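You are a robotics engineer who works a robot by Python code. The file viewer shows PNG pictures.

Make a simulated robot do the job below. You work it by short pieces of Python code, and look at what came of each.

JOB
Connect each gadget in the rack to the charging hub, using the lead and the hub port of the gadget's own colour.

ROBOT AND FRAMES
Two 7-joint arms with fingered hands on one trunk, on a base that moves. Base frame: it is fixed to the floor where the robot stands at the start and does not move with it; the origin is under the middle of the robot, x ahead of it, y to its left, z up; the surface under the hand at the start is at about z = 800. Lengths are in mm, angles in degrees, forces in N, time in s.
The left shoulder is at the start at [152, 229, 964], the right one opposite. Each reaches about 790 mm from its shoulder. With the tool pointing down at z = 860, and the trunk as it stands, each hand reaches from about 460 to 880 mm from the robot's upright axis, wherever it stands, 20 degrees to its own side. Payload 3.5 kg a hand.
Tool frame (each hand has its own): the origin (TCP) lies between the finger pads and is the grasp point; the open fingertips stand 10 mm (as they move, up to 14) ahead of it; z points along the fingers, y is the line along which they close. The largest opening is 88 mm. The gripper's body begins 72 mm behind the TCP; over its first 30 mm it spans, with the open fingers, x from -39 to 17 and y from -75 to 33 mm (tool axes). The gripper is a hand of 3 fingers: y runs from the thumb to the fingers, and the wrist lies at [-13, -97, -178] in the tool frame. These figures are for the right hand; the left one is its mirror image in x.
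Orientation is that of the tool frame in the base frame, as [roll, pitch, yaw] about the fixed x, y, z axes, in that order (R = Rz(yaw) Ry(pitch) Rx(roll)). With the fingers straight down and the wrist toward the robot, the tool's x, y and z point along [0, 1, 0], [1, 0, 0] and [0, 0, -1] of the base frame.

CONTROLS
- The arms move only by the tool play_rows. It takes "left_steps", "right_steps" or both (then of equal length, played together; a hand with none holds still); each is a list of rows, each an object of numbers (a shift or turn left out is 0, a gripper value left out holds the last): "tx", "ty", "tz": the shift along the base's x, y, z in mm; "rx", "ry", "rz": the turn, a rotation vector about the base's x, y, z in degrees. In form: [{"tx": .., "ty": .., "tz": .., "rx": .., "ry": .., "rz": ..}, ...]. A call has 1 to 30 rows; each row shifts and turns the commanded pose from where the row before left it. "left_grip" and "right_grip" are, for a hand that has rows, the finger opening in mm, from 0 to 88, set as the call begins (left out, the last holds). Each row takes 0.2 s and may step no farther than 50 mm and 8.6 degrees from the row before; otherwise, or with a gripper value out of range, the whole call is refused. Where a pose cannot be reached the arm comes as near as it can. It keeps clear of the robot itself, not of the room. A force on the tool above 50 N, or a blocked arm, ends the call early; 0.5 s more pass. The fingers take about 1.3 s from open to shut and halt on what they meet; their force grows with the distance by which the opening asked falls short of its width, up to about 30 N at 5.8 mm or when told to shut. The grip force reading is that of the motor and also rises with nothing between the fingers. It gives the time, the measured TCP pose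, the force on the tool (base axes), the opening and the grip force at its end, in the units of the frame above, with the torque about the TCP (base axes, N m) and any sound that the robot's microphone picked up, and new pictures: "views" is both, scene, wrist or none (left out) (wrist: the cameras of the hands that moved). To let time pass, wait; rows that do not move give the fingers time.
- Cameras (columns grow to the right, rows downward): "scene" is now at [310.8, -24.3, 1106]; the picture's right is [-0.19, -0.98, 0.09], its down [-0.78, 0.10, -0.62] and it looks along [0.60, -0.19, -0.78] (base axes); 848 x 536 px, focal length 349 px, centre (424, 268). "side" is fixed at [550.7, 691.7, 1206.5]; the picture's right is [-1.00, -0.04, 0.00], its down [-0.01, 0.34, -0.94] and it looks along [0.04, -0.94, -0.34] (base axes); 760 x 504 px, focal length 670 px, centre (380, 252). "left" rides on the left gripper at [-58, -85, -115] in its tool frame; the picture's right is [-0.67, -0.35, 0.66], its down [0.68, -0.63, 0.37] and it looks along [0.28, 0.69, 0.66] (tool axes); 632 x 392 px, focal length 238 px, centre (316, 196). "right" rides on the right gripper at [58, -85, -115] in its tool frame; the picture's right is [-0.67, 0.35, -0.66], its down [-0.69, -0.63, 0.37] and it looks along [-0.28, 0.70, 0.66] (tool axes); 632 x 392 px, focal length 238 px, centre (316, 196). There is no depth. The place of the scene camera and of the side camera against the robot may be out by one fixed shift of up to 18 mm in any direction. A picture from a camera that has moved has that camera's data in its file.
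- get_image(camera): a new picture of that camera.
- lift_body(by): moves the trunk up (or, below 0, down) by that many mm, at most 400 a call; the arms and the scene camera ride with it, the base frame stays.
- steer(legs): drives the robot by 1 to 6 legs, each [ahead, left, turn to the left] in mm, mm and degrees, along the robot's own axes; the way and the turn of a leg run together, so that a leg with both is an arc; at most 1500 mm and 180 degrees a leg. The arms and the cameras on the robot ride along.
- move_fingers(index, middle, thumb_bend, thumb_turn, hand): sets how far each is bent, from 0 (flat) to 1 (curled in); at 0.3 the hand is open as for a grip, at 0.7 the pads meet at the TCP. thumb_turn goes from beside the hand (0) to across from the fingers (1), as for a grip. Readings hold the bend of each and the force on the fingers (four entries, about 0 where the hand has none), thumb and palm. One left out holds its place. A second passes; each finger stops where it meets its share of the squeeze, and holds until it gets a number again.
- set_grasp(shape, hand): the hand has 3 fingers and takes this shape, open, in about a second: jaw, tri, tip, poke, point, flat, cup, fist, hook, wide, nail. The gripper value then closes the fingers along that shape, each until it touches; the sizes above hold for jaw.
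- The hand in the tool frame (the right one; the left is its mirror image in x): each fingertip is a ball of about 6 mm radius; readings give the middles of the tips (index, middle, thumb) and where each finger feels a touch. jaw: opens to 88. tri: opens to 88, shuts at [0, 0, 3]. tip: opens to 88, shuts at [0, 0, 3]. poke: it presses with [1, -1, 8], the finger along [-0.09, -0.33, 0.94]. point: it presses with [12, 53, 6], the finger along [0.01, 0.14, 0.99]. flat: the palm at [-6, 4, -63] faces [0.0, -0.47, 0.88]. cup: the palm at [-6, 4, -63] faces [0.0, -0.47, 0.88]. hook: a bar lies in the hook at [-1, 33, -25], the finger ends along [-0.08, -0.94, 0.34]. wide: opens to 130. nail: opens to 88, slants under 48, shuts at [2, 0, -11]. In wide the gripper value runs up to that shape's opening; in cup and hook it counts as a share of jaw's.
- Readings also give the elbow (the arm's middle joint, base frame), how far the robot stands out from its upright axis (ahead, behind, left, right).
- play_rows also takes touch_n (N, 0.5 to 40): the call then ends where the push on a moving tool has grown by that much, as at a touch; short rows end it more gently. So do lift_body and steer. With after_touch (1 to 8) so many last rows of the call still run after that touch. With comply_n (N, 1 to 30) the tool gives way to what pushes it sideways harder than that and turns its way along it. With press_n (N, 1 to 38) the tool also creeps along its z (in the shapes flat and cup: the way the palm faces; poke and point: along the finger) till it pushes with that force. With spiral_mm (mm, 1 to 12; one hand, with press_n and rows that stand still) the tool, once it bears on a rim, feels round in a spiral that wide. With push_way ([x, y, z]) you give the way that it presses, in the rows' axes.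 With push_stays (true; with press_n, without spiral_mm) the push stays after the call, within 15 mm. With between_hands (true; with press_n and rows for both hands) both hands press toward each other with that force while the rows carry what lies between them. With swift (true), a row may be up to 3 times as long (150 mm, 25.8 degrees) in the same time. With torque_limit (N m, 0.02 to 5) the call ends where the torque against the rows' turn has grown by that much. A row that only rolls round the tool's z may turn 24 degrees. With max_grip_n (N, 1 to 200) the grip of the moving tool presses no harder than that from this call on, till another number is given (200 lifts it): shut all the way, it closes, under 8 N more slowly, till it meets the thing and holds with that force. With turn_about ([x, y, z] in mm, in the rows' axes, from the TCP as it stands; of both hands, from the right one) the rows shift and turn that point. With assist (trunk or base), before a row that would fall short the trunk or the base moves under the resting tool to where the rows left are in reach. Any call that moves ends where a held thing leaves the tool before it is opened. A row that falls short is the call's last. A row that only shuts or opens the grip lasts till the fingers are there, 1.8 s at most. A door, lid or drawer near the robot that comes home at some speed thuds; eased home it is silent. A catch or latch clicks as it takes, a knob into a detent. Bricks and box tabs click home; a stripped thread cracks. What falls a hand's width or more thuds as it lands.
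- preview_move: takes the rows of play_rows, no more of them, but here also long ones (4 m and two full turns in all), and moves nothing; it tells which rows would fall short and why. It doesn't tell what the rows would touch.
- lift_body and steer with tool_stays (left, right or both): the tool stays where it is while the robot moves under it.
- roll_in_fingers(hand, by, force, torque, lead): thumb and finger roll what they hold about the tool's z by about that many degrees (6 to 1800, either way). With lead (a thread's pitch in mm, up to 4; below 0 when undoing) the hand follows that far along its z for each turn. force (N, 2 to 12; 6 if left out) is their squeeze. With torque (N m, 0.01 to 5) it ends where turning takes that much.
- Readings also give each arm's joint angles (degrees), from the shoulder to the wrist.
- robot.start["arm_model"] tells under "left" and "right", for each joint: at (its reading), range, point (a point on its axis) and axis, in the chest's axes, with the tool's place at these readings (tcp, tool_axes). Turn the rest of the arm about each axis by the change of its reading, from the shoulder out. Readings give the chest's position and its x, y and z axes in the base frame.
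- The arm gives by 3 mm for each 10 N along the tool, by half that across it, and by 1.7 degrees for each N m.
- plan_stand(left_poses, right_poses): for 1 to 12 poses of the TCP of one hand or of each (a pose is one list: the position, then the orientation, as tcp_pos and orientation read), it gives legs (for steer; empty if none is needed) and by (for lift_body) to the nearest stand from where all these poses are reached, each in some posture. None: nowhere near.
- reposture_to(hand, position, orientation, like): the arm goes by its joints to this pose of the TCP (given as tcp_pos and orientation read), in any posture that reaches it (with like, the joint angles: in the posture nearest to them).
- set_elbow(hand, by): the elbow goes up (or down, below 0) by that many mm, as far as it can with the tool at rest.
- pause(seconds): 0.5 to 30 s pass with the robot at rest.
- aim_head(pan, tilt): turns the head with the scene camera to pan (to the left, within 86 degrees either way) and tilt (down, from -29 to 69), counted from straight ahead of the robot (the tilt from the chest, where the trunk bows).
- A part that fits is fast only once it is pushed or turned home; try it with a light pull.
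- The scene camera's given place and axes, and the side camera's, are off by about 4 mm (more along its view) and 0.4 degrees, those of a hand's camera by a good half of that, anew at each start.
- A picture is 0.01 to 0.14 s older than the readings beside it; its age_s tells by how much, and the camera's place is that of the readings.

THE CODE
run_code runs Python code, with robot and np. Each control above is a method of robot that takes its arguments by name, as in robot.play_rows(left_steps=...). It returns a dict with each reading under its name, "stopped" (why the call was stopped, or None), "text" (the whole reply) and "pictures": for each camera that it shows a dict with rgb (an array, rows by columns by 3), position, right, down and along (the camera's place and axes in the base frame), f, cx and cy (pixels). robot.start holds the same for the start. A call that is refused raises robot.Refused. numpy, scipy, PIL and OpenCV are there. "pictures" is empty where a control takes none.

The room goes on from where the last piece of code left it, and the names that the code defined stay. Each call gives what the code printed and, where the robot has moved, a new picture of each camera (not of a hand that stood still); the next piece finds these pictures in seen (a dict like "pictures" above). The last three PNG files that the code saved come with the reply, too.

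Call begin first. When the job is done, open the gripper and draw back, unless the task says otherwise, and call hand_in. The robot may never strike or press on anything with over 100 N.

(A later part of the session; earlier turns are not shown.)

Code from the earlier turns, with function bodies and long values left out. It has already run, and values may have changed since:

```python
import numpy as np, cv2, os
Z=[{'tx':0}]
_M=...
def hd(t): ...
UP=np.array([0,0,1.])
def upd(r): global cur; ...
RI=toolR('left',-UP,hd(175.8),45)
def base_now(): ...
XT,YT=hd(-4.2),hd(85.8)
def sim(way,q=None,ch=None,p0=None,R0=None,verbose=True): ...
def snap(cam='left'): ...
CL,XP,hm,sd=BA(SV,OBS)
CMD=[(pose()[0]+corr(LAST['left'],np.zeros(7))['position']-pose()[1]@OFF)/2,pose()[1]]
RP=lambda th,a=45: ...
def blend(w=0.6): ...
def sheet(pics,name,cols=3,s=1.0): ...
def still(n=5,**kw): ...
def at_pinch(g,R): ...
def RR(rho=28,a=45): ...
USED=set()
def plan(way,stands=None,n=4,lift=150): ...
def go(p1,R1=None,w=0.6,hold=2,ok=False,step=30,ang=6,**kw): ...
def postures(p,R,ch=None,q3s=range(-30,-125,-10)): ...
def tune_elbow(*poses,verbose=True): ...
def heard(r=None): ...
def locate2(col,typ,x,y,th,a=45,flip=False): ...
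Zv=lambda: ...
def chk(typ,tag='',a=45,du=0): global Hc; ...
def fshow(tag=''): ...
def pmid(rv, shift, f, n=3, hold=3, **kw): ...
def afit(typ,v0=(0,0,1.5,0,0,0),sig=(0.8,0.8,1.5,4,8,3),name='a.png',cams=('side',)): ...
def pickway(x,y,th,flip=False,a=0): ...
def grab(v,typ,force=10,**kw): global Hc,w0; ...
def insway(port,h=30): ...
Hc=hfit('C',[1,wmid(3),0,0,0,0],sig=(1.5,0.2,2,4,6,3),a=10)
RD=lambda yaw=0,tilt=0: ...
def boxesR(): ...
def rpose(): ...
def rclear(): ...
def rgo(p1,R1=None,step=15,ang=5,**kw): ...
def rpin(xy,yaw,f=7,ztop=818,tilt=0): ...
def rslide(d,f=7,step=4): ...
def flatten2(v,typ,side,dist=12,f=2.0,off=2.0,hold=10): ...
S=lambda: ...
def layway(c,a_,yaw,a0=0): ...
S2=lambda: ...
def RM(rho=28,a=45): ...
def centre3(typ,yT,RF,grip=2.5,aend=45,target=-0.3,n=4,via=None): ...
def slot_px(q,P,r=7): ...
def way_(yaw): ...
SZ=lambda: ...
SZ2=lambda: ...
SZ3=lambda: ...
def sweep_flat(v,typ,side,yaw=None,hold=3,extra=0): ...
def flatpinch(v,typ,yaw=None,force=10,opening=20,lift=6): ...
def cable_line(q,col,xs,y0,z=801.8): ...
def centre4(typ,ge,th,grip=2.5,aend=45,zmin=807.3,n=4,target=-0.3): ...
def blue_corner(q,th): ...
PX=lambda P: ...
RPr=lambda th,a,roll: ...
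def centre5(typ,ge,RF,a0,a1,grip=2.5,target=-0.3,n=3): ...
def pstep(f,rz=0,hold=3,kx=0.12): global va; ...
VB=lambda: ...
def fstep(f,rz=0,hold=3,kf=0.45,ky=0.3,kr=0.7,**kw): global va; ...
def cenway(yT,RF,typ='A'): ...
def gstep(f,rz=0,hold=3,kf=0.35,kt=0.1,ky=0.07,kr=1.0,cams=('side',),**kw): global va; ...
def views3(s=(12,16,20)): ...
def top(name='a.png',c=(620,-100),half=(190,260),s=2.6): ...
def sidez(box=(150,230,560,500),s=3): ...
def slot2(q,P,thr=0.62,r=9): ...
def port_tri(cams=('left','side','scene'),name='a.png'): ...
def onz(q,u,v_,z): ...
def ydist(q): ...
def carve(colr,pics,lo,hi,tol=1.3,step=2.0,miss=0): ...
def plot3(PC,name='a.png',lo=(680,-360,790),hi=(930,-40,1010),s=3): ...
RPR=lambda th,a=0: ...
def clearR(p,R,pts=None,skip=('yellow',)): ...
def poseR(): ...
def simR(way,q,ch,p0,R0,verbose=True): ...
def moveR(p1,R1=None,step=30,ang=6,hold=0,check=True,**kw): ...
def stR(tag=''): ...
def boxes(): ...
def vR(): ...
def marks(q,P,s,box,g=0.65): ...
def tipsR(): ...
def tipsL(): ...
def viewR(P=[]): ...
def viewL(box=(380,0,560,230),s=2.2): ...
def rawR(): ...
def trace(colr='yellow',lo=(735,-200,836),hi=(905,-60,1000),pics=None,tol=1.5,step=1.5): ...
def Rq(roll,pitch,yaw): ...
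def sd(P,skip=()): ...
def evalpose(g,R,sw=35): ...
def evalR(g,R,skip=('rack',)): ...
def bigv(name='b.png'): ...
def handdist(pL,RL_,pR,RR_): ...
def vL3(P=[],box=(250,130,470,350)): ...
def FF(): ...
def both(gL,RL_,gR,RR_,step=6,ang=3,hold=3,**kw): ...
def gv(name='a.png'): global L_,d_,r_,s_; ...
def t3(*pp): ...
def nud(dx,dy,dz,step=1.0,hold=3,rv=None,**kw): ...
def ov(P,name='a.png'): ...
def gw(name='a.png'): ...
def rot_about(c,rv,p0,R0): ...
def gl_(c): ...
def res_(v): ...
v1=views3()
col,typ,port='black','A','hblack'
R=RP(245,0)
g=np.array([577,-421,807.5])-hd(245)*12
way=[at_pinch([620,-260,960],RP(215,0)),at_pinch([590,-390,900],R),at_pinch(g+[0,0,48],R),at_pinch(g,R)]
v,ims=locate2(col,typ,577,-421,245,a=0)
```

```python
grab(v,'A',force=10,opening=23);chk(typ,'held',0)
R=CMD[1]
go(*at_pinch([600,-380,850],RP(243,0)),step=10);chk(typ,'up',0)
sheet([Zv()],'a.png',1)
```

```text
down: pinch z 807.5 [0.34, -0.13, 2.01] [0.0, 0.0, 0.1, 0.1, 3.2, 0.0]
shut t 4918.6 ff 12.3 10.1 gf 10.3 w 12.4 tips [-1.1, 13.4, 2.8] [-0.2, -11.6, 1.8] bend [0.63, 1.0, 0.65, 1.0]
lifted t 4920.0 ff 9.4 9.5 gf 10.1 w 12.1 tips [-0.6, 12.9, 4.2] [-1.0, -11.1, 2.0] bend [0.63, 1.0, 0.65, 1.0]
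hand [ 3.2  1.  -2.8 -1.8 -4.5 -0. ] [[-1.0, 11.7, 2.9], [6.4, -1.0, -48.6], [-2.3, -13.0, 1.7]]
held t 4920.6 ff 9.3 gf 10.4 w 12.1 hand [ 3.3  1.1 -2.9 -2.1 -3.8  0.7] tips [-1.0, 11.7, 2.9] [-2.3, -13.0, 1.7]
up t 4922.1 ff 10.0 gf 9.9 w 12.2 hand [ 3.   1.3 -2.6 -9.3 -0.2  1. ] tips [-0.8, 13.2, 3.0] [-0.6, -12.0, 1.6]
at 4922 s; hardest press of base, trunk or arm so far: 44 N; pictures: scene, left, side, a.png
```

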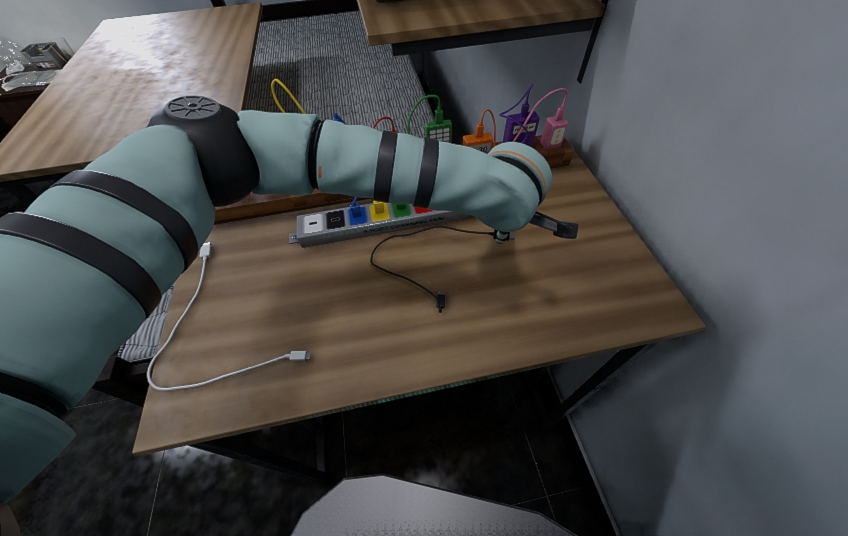

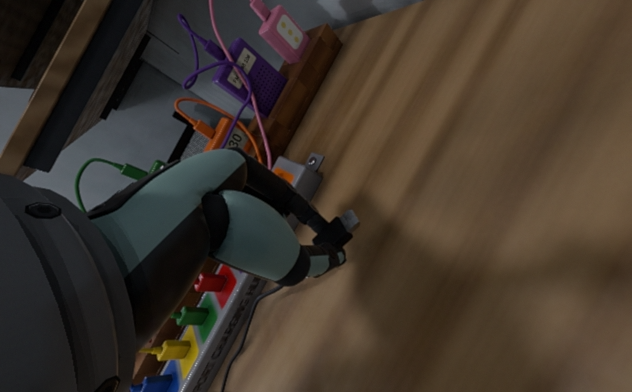

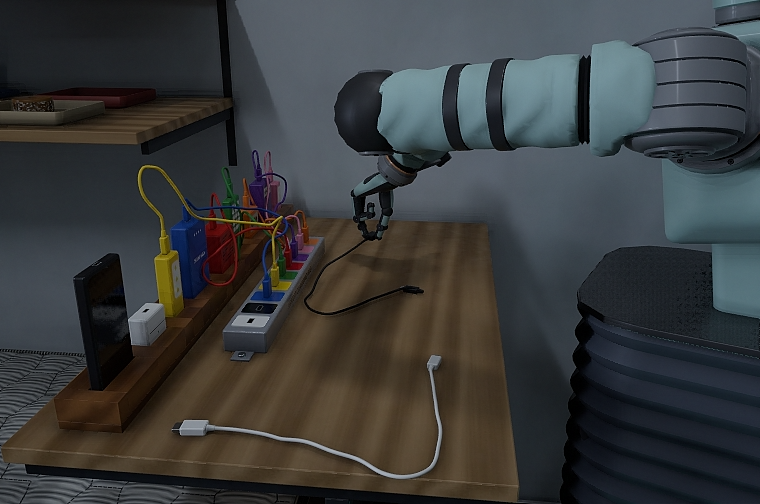

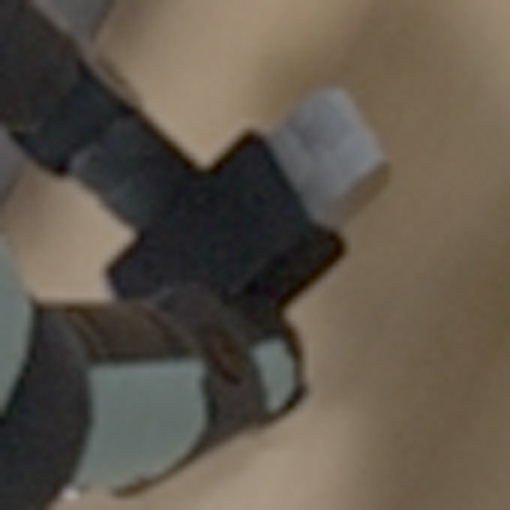

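```python
yT=-78
way=[at_pinch([605,-300,852],RP(262,0)),at_pinch([625,-220,855],RP(268,0)),at_pinch([665,-150,860],RR(12,0)[0])]+cenway(yT,RR)
sim(way)
for w_ in way[:2]:
    go(*w_,step=12);v_=chk(typ,'carry',0)
sheet([Zv()],'a.png',1)
```

```text
[ 605. -300.  855.] q [  91.   38.  -87.  103.   81. -104.  143.] err 0.0 elb [ 589.   -9. 1111.] (57.3, 'table', 'h12')
   [ 625. -220.  858.] q [  89.   51.  -88.  114.   81. -105.  148.] err 0.0 elb [ 598.   61. 1124.] (47.7, 'hub', 'h12')
   [ 664.38 -149.95  862.93] q [  84.   64.  -92.  124.   63. -104.  148.] err 0.0 elb [ 590.  132. 1127.] (38.5, 'hub', 'h12')
   [ 697.77 -129.45  847.08] q [  78.   63.  -97.  122.   43. -111.  157.] err 0.0 elb [ 587.  140. 1098.] (26.8, 'hub', 'h12')
   [ 702.46 -129.8   838.25] q [  78.   63.  -97.  120.   41. -109.  156.] err 0.2 elb [ 587.  138. 1094.] (18.0, 'hub', 'h12')
   [ 703.96 -127.78  835.7 ] q [ 38.  75. -64. 115. -28. -49. 169.] err 0.2 elb [ 513.  259. 1035.] (7.4, 'hub', 'h10')
carry t 4924.0 ff 10.1 gf 10.3 w 12.2 hand [ 2.2  1.5 -2.8 -8.4 -3.6 -0.8] tips [-0.8, 13.2, 3.0] [-0.6, -12.0, 1.6]
carry t 4926.0 ff 9.9 gf 9.7 w 12.2 hand [ 1.7  1.5 -3.2 -9.  -3.6  0.7] tips [-0.8, 13.2, 3.0] [-0.6, -12.0, 1.6]
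at 4926 s; hardest press of base, trunk or arm so far: 44 N; pictures: scene, left, side, a.png
```

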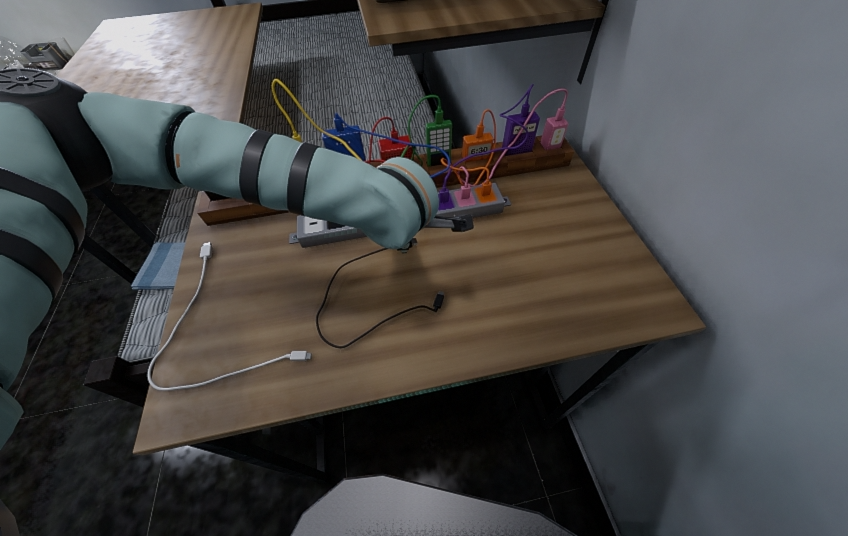

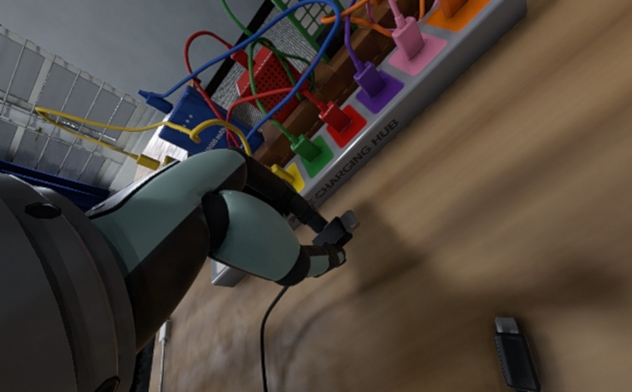

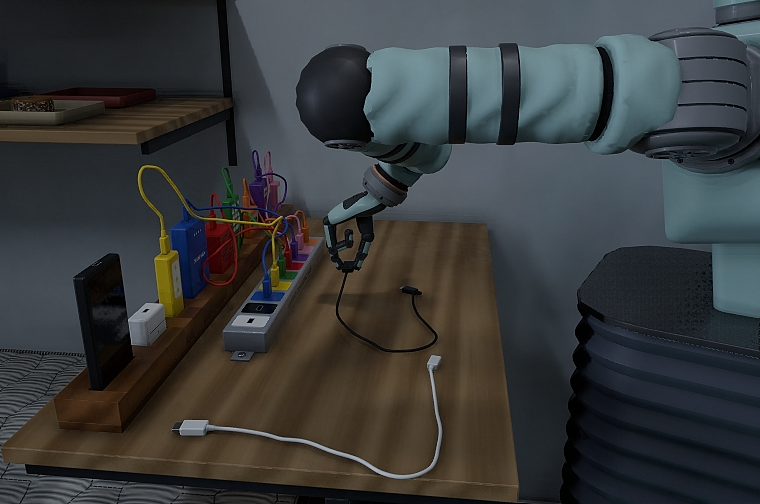

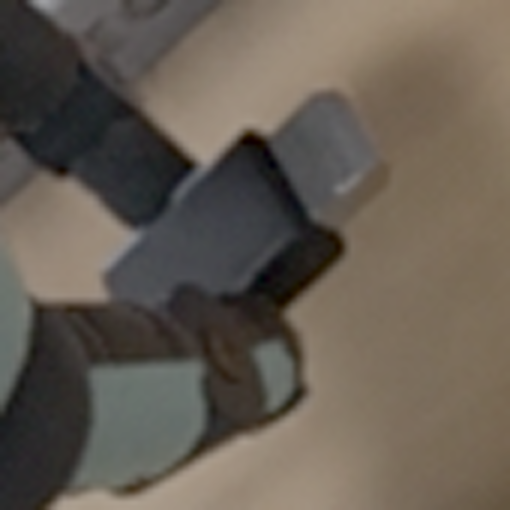

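```python
print(cur['left_joint angles'],cur['left_elbow'],cur['left_width'],base_now())
w=[way[2]]+cenway(yT,RR)
sim(w)
from PIL import Image
Image.fromarray(snap('scene')['rgb']).resize((1272,804)).save('a.png')
Image.fromarray(snap('side')['rgb']).resize((1140,756)).save('b.png')
Image.fromarray(snap()['rgb']).resize((1264,784)).save('c.png')
```

```text
[89.8, 51.7, -89.1, 115.3, 81.3, -105.1, 149.0] [597.6, 64.4, 1126.6] 12.2 (114.8, -104.2, np.float64(-27.96160745484312))
   [ 664.38 -149.95  862.93] q [  85.   64.  -93.  124.   63. -104.  148.] err 0.0 elb [ 591.  131. 1129.] (38.5, 'hub', 'h12')
   [ 697.77 -129.45  847.08] q [  79.   63.  -98.  122.   43. -111.  157.] err 0.0 elb [ 587.  139. 1100.] (26.8, 'hub', 'h12')
   [ 702.46 -129.8   838.25] q [  78.   62.  -98.  120.   42. -109.  157.] err 0.2 elb [ 588.  137. 1096.] (18.0, 'hub', 'h12')
   [ 703.96 -127.78  835.7 ] q [ 38.  74. -64. 114. -28. -49. 169.] err 0.2 elb [ 513.  259. 1035.] (7.4, 'hub', 'h10')
at 4926 s; hardest press of base, trunk or arm so far: 44 N; pictures: a.png, b.png, c.png
```

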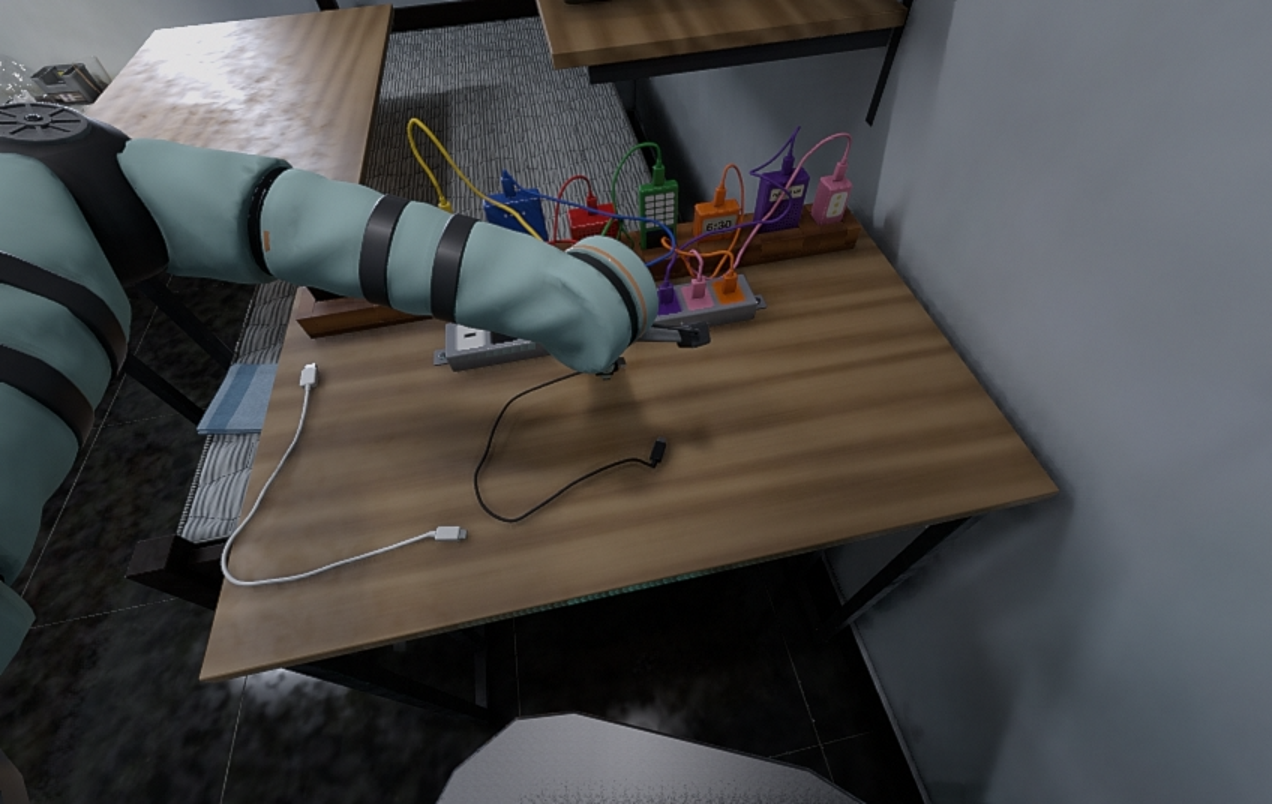

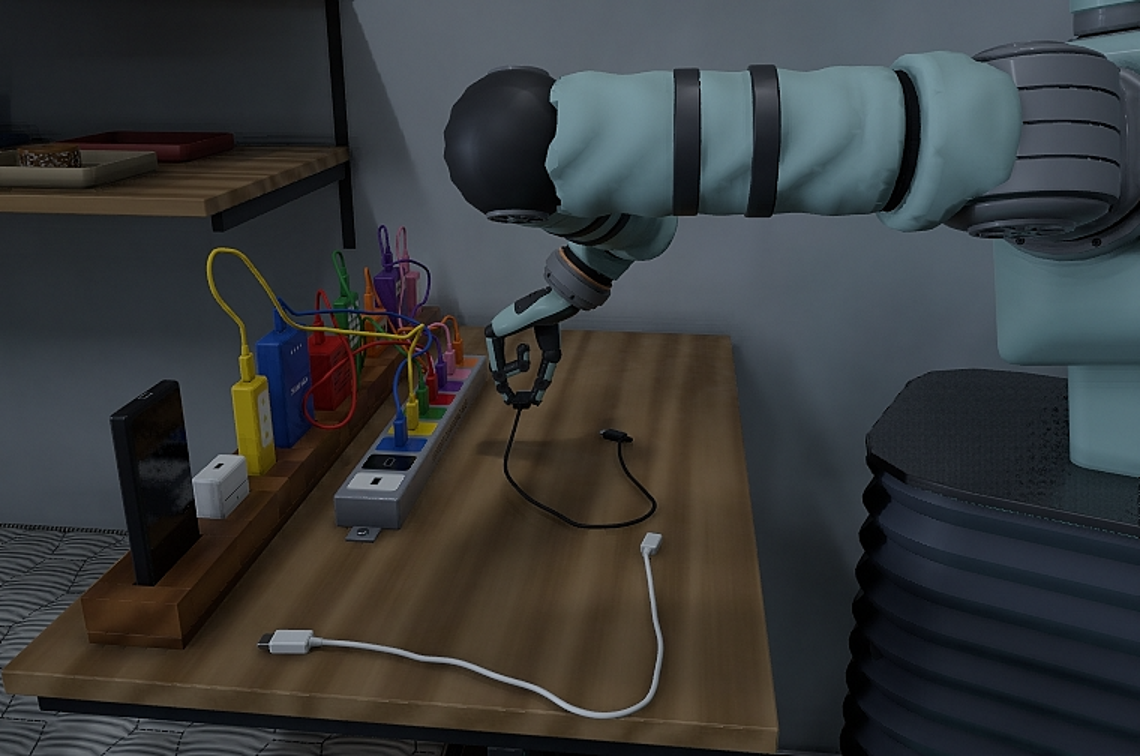

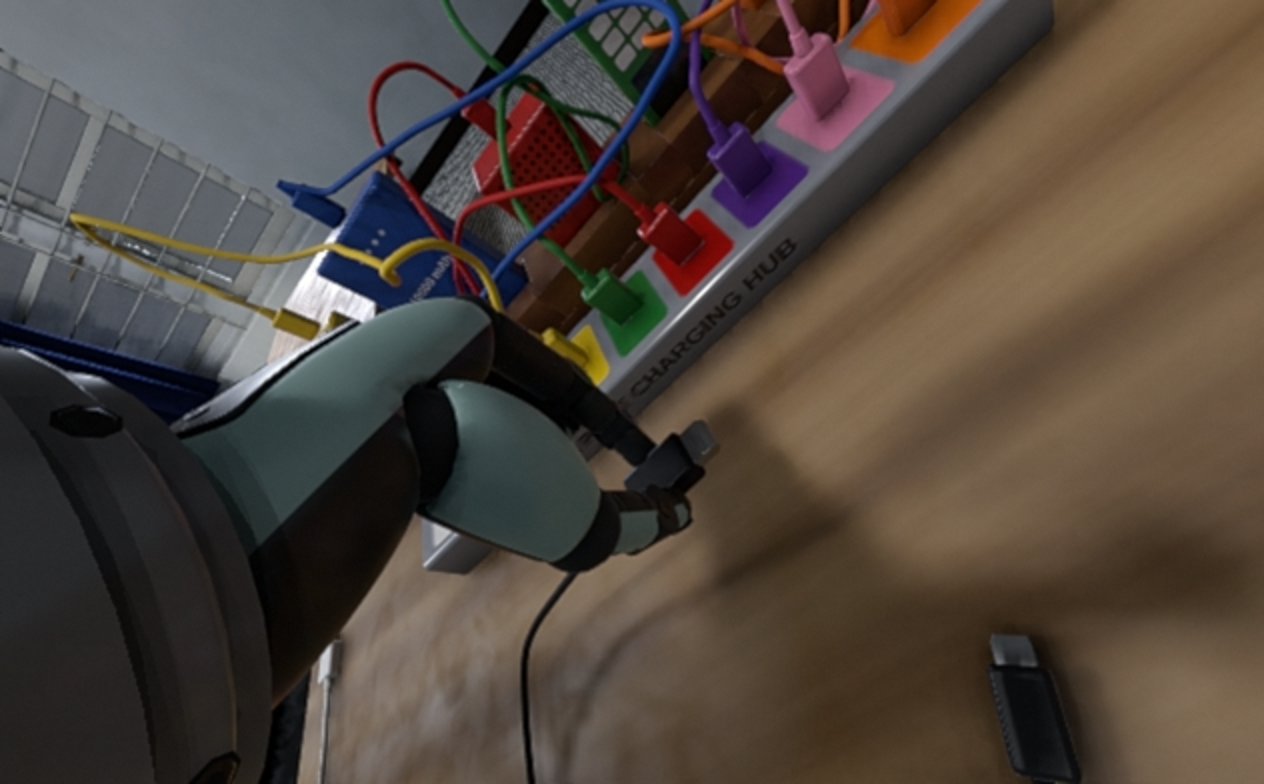

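```python
go(*way[2],step=12,ang=4)
tune_elbow(*cenway(yT,RR))
sim(cenway(yT,RR))
v=chk('A','via',0)
sheet([Zv()],'a.png',1)
```

```text
elbow: q3 -110 score 7 dz 51 [ 100   62 -110  125   62  -96  155] 1178
   [ 697.77 -129.45  847.08] q [  93.   60. -115.  122.   47. -108.  167.] err 0.0 elb [ 596.  105. 1144.] (26.8, 'hub', 'h12')
   [ 702.46 -129.8   838.25] q [  92.   59. -115.  120.   46. -107.  167.] err 0.1 elb [ 596.  103. 1139.] (18.0, 'hub', 'h12')
   [ 703.96 -127.78  835.7 ] q [ 38.  74. -65. 115. -28. -49. 169.] err 0.2 elb [ 514.  259. 1035.] (7.4, 'hub', 'h10')
via t 4929.4 ff 9.2 gf 10.1 w 12.0 hand [  2.1   1.6  -3.7 -10.1  -5.4   0.7] tips [-1.0, 12.0, 3.7] [-0.6, -12.0, 1.6]
at 4929 s; hardest press of base, trunk or arm so far: 44 N; pictures: scene, left, side, a.png
```

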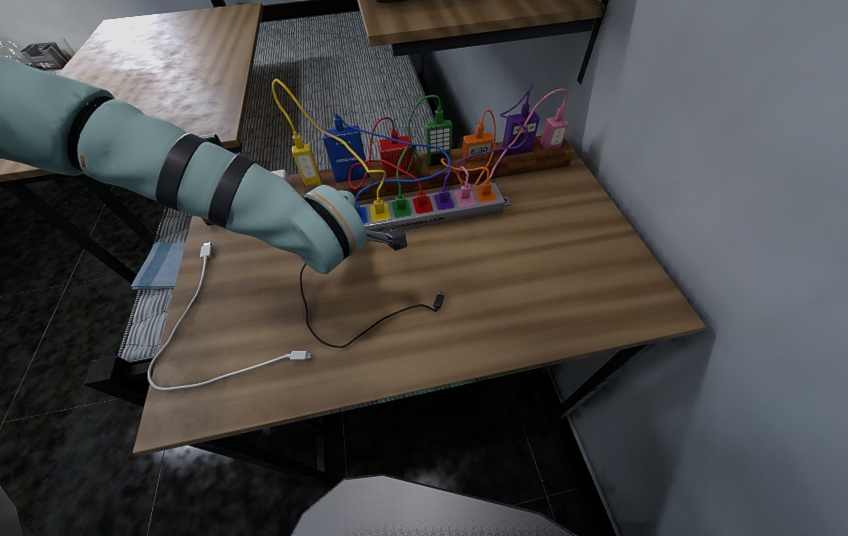

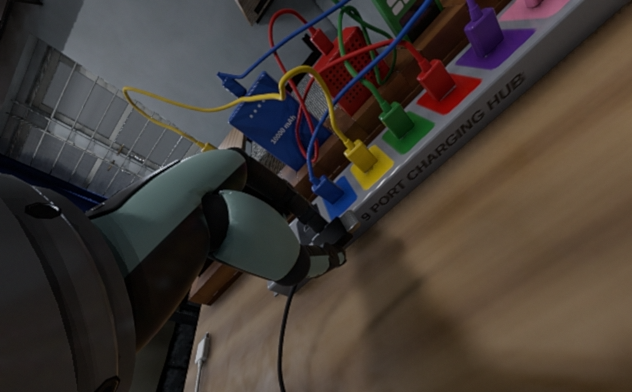

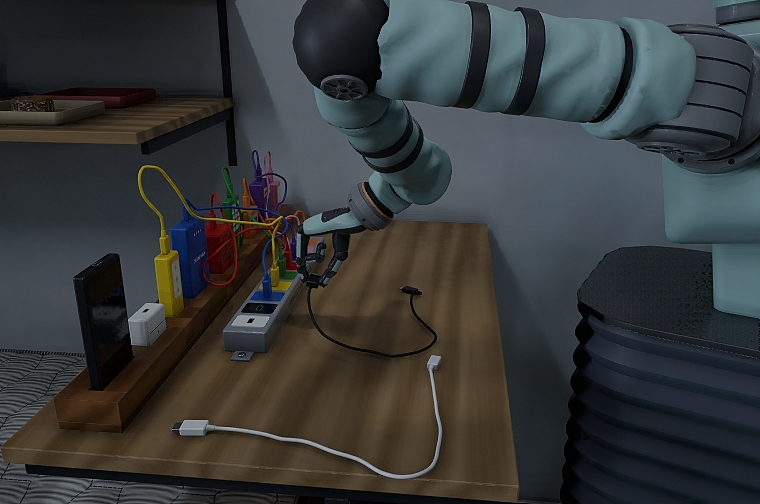

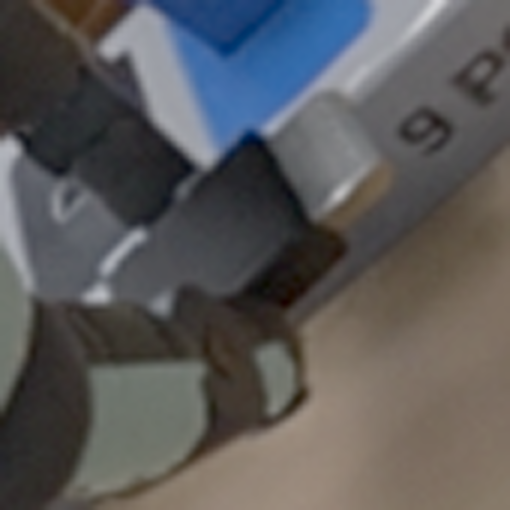

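```python
for ps in [tuple(CMD)]+cenway(yT,RR):
    print('---')
    for s,q,z in postures(*ps): print(round(s),np.round(q).astype(int),round(z))
print(_M['left'].keys() if isinstance(_M['left'],dict) else type(_M['left']))
```

```text
---
-27 [  36   38  -30  123   48 -128  111] 907
-4 [  43   47  -40  123   54 -126  122] 951
16 [  50   54  -50  124   58 -122  130] 992
35 [  58   59  -60  124   61 -118  135] 1029
32 [  66   62  -70  124   62 -114  140] 1062
28 [  75   63  -80  124   63 -109  144] 1093
25 [  83   64  -90  124   63 -105  147] 1122
21 [  91   63 -100  124   63 -101  151] 1150
18 [ 100   62 -110  124   63  -96  154] 1177
14 [ 108   59 -120  124   62  -90  158] 1205
---
-38 [  26   37  -30  121   14 -103   99] 884
-18 [  33   47  -40  121   21 -108  112] 923
0 [  40   53  -50  121   27 -111  123] 960
17 [  48   58  -60  122   32 -112  132] 994
32 [  56   61  -70  122   36 -112  140] 1025
26 [  64   63  -80  122   39 -112  146] 1053
19 [  73   63  -90  122   42 -112  153] 1080
13 [  81   63 -100  122   44 -111  159] 1106
8 [  89   61 -110  122   46 -109  164] 1132
1 [  97   58 -120  122   48 -107  171] 1158
---
-39 [  26   37  -30  119   12 -101   98] 882
-20 [  32   46  -40  119   19 -105  111] 920
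-2 [  40   53  -50  119   25 -108  122] 956
15 [  47   57  -60  120   30 -110  131] 990
30 [  55   60  -70  120   34 -110  139] 1020
26 [  63   62  -80  120   37 -110  146] 1048
20 [  72   63  -90  120   40 -110  152] 1075
14 [  80   62 -100  120   42 -109  158] 1100
8 [  88   60 -110  120   44 -108  164] 1126
2 [  96   57 -120  120   47 -106  170] 1151
---
-7 [ 15  59 -30 113 -17 -33 130] 947
9 [ 21  65 -40 114 -24 -38 146] 978
15 [ 27  70 -50 114 -27 -43 157] 1004
6 [ 35  73 -60 114 -28 -47 166] 1026
-1 [ 42  75 -70 115 -28 -51 173] 1045
-7 [ 50  77 -80 115 -28 -55 179] 1062
-4 [  58   77  -90  115  -28  -59 -176] 1078
2 [  65   77 -100  115  -27  -63 -170] 1093
7 [  73   75 -110  115  -26  -67 -165] 1108
13 [  81   73 -120  114  -24  -71 -159] 1123
dict_keys(['at', 'pt', 'ax', 'rg', 'tcp', 'T'])
at 4929 s; hardest press of base, trunk or arm so far: 44 N; pictures: none, as the robot has not moved
```

```python
r=upd(robot.set_elbow(hand='left',by=float(1012-cur['left_elbow'][2])));print(r['stopped'],cur['left_joint angles'],cur['left_elbow'])
sim(cenway(yT,RR))
v=chk('A','via',0)
print(Hc['v'])
```

```text
None [55.8, 58.3, -57.2, 124.4, 60.1, -119.0, 134.2] [561.4, 161.6, 1019.9]
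   [ 697.77 -129.45  847.08] q [  51.   60.  -64.  122.   34. -112.  135.] err 0.0 elb [ 552.  178. 1009.] (26.8, 'hub', 'h12')
   [ 702.46 -129.8   838.25] q [  51.   59.  -65.  120.   32. -110.  135.] err 0.2 elb [ 551.  176. 1007.] (18.0, 'hub', 'h12')
   [ 703.96 -127.78  835.7 ] q [ 37.  74. -63. 114. -28. -48. 168.] err 0.2 elb [ 511.  260. 1033.] (7.4, 'hub', 'h10')
via t 4930.9 ff 9.1 gf 10.0 w 12.5 hand [ 2.6  1.6 -3.9 -9.7 -6.3  0.4] tips [-1.0, 12.0, 3.7] [-0.6, -12.0, 1.6]
[ 2.58  1.63 -3.91 -9.69 -6.3   0.4 ]
at 4931 s; hardest press of base, trunk or arm so far: 44 N; pictures: scene, side
```

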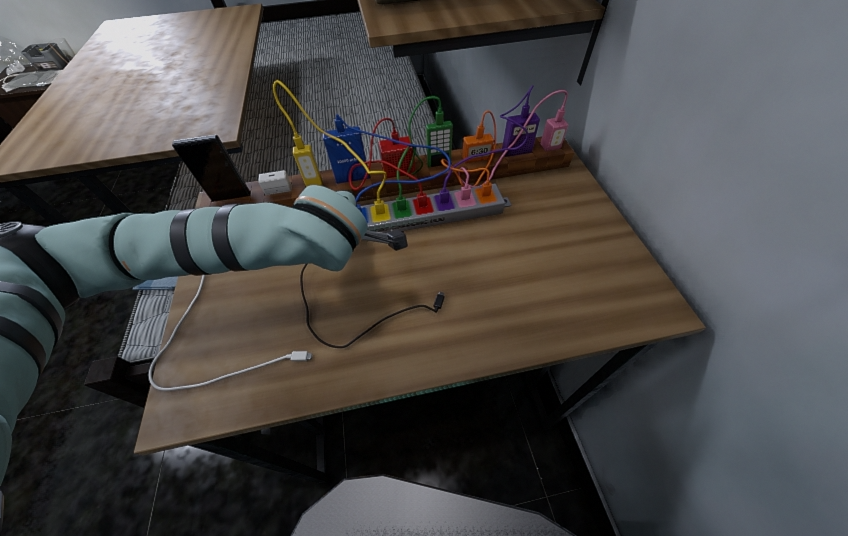

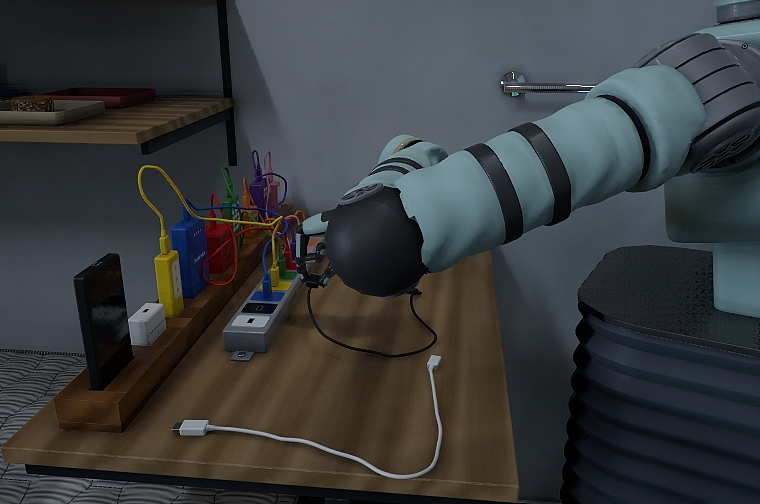

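```python
Hc['v']=np.array([1.9,1.5,-3.4,-9,-4,0.7])
ims=centre3('A',yT,RR,aend=43,target=-1.5)
print(cur['left_joint angles'])
sheet(ims,'a.png',3)
```

```text
over t 4932.2 ff 9.1 gf 10.3 w 12.5 hand [ 2.4  1.6 -4.1 -4.5 -4.7  0.8] tips [-1.0, 12.0, 3.7] [-0.6, -12.0, 1.6]
contact at -1.0 True
loose t 4937.5 ff 2.9 gf 2.9 w 13.0 hand [ 2.2  1.6 -4.1  0.9 -4.4  1.3] tips [0.3, 12.7, 2.9] [-1.2, -13.2, 3.9]
a 10 F 1.0 t 4938.8 ff 3.4 gf 2.4 w 13.2 hand [ 1.5  1.6 -3.4 -4.3 -1.8  1. ] tips [0.3, 12.7, 2.9] [-0.1, -13.2, 3.3]
a 21 F 2.5 t 4940.5 ff 2.3 gf 2.8 w 10.9 hand [ 1.9  1.6 -2.1 -7.  -6.2 -2.6] tips [0.9, 12.4, 4.7] [-1.3, -13.0, 2.8]
a 32 F 2.6 t 4941.9 ff 3.1 gf 2.8 w 10.6 hand [ 1.9  1.6  0.1 -8.6 -3.7 -1.3] tips [-0.4, 13.9, 4.9] [-1.8, -11.6, 3.4]
a 43 F 2.4 t 4943.2 ff 2.9 gf 2.8 w 10.2 hand [ 2.2  1.7 -0.1 -6.  -3.9 -0. ] tips [0.0, 13.2, 3.6] [0.3, -12.8, 2.8]
[32.7, 72.4, -57.4, 115.5, -24.1, -48.5, 160.5]
at 4943 s; hardest press of base, trunk or arm so far: 44 N; pictures: scene, left, side, a.png
```

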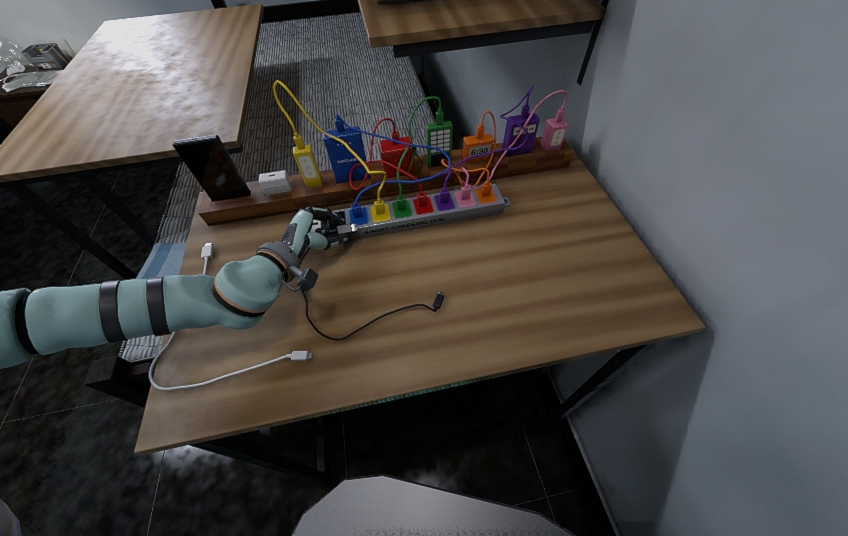

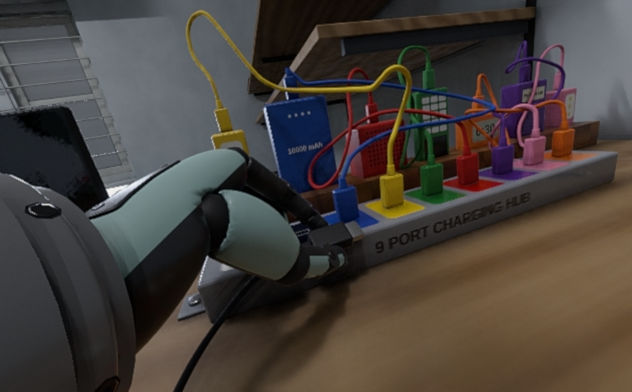

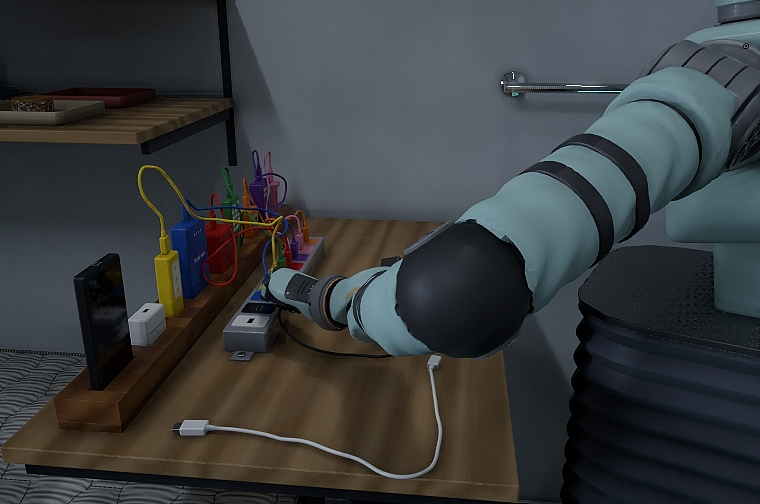

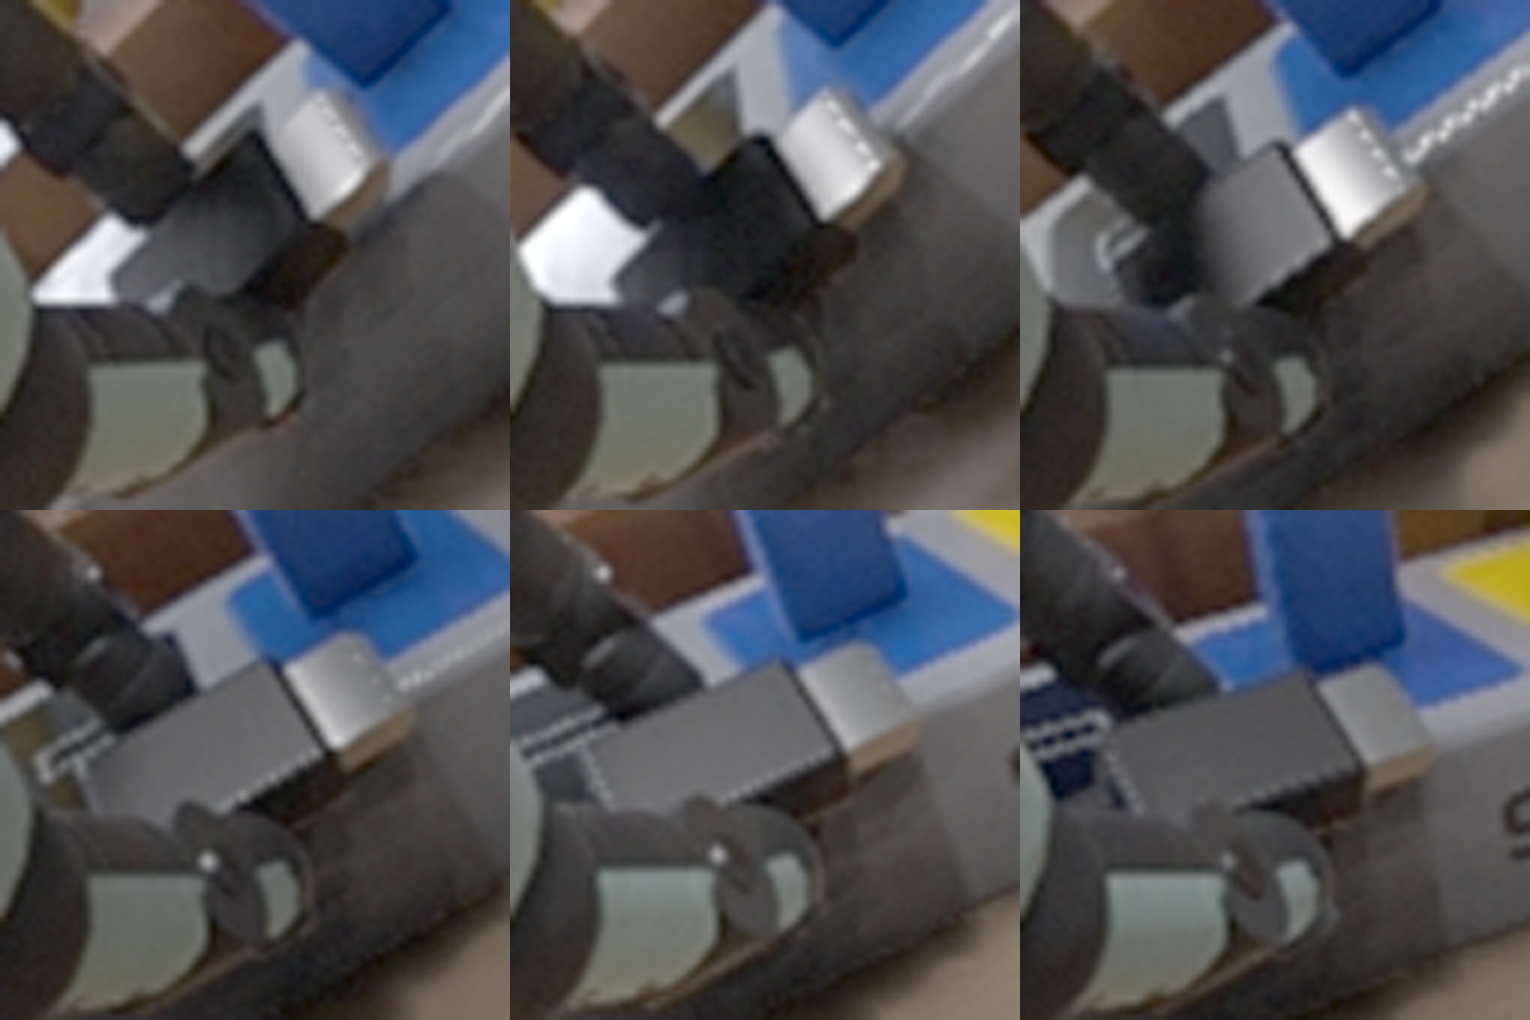

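```python
still(6,left_grip=0,max_grip_n=10);v=chk('A','tight')
uc=RR()[1]
go(CMD[0]+uc*14,step=4);v=chk('A','lift')
P=XP[port]
way=[at_pinch([680,-125,865],RR(16,15)[0]),at_pinch([685,-120,875],RP(225,-12)),at_pinch([700,-118,880],RP(192,-33)),at_pinch(P+[0,0,46],RI)]
sim(way)
print(RI.round(2))
sheet([Zv()],'a.png',1)
```

```text
tight t 4944.5 ff 9.7 gf 9.6 w 11.6 hand [ 1.9  1.7  0.2 -5.9 -5.6  0.1] tips [-0.1, 12.3, 2.9] [0.1, -12.2, 3.3]
lift t 4945.8 ff 9.6 gf 10.1 w 11.5 hand [ 1.8  1.9 -0.6 -5.7 -6.5 -1.8] tips [-0.1, 12.3, 2.9] [1.3, -12.0, 2.9]
   [ 679.26 -124.17  867.79] q [ 49.  71. -57. 129.  40. -88. 131.] err 0.1 elb [ 540.  228. 1048.] (28.1, 'hub', 'h12')
   [ 684.56 -120.44  877.93] q [ 67.  76. -66. 120.  66. -74.  72.] err 0.1 elb [ 560.  210. 1109.] (28.1, 'hub', 'h12')
   [ 698.4  -118.34  882.52] q [ 65.  80. -69. 123.  50. -55.  35.] err 0.1 elb [ 548.  231. 1116.] (28.1, 'hub', 'h12')
   [ 733.16 -121.9   878.87] q [ 62.  82. -70. 116.  36. -33.  15.] err 0.1 elb [ 542.  240. 1113.] (28.1, 'hub', 'h12')
[[ 0.71 -0.07  0.71]
 [-0.05 -1.   -0.05]
 [ 0.71  0.   -0.71]]
at 4946 s; hardest press of base, trunk or arm so far: 44 N; pictures: scene, left, side, a.png
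```

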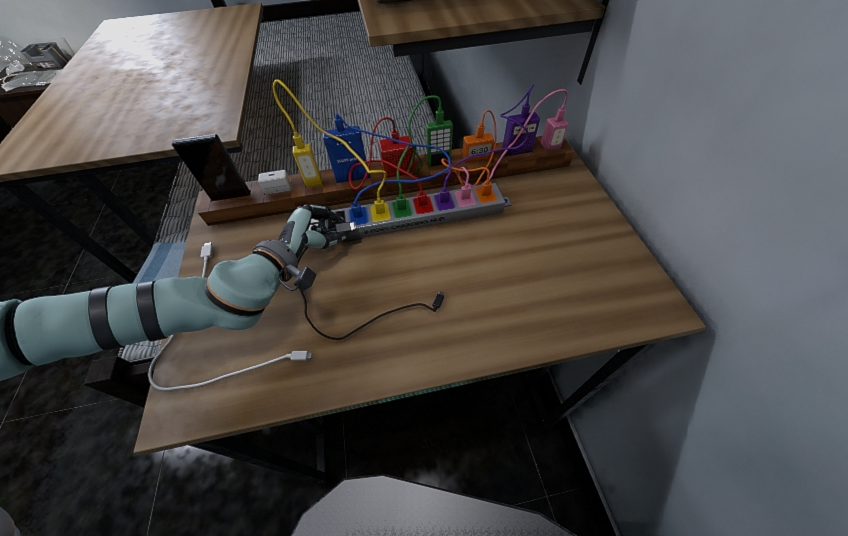

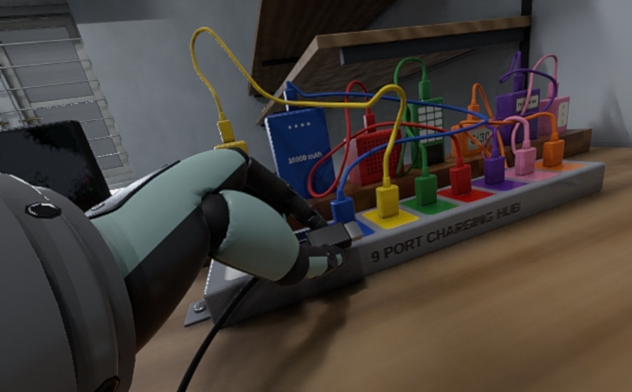

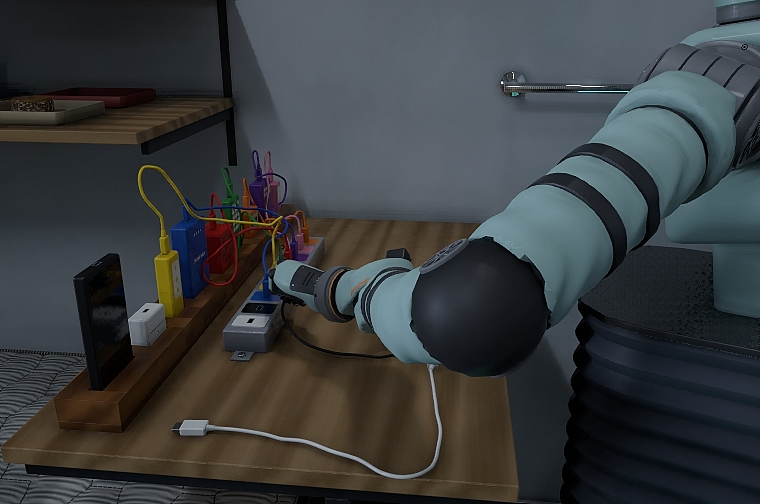

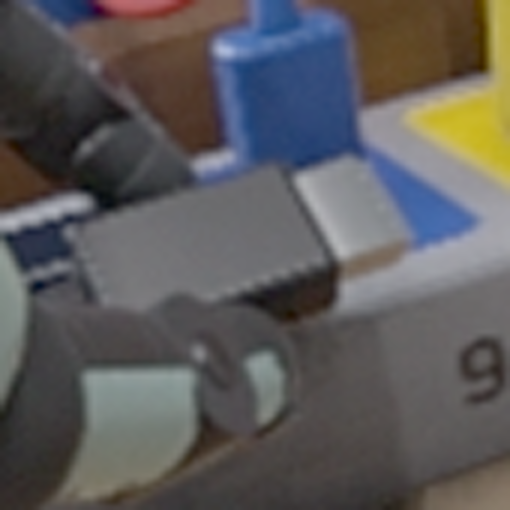

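```python
ims=[]
for p_,R_ in way[:3]:
    go(p_,R_,step=12,ang=5);v=chk('A','way');ims.append(Zv())
sheet(ims,'a.png',3)
```

```text
way t 4947.7 ff 9.9 gf 10.1 w 12.1 hand [  2.2   2.   -1.   -6.7 -10.7  -2.5] tips [-0.1, 12.3, 2.9] [0.7, -11.7, 1.4]
way t 4950.5 ff 9.7 gf 9.5 w 10.9 hand [ 2.2  1.9 -0.3 -5.8 -8.   0. ] tips [-0.1, 12.3, 2.9] [-0.6, -11.2, 3.5]
way t 4952.6 ff 9.6 gf 9.8 w 10.9 hand [ 2.6  1.9 -0.7 -1.1 -9.6  0.4] tips [-0.1, 12.3, 2.9] [-0.6, -11.2, 3.5]
at 4953 s; hardest press of base, trunk or arm so far: 44 N; pictures: scene, left, side, a.png
```

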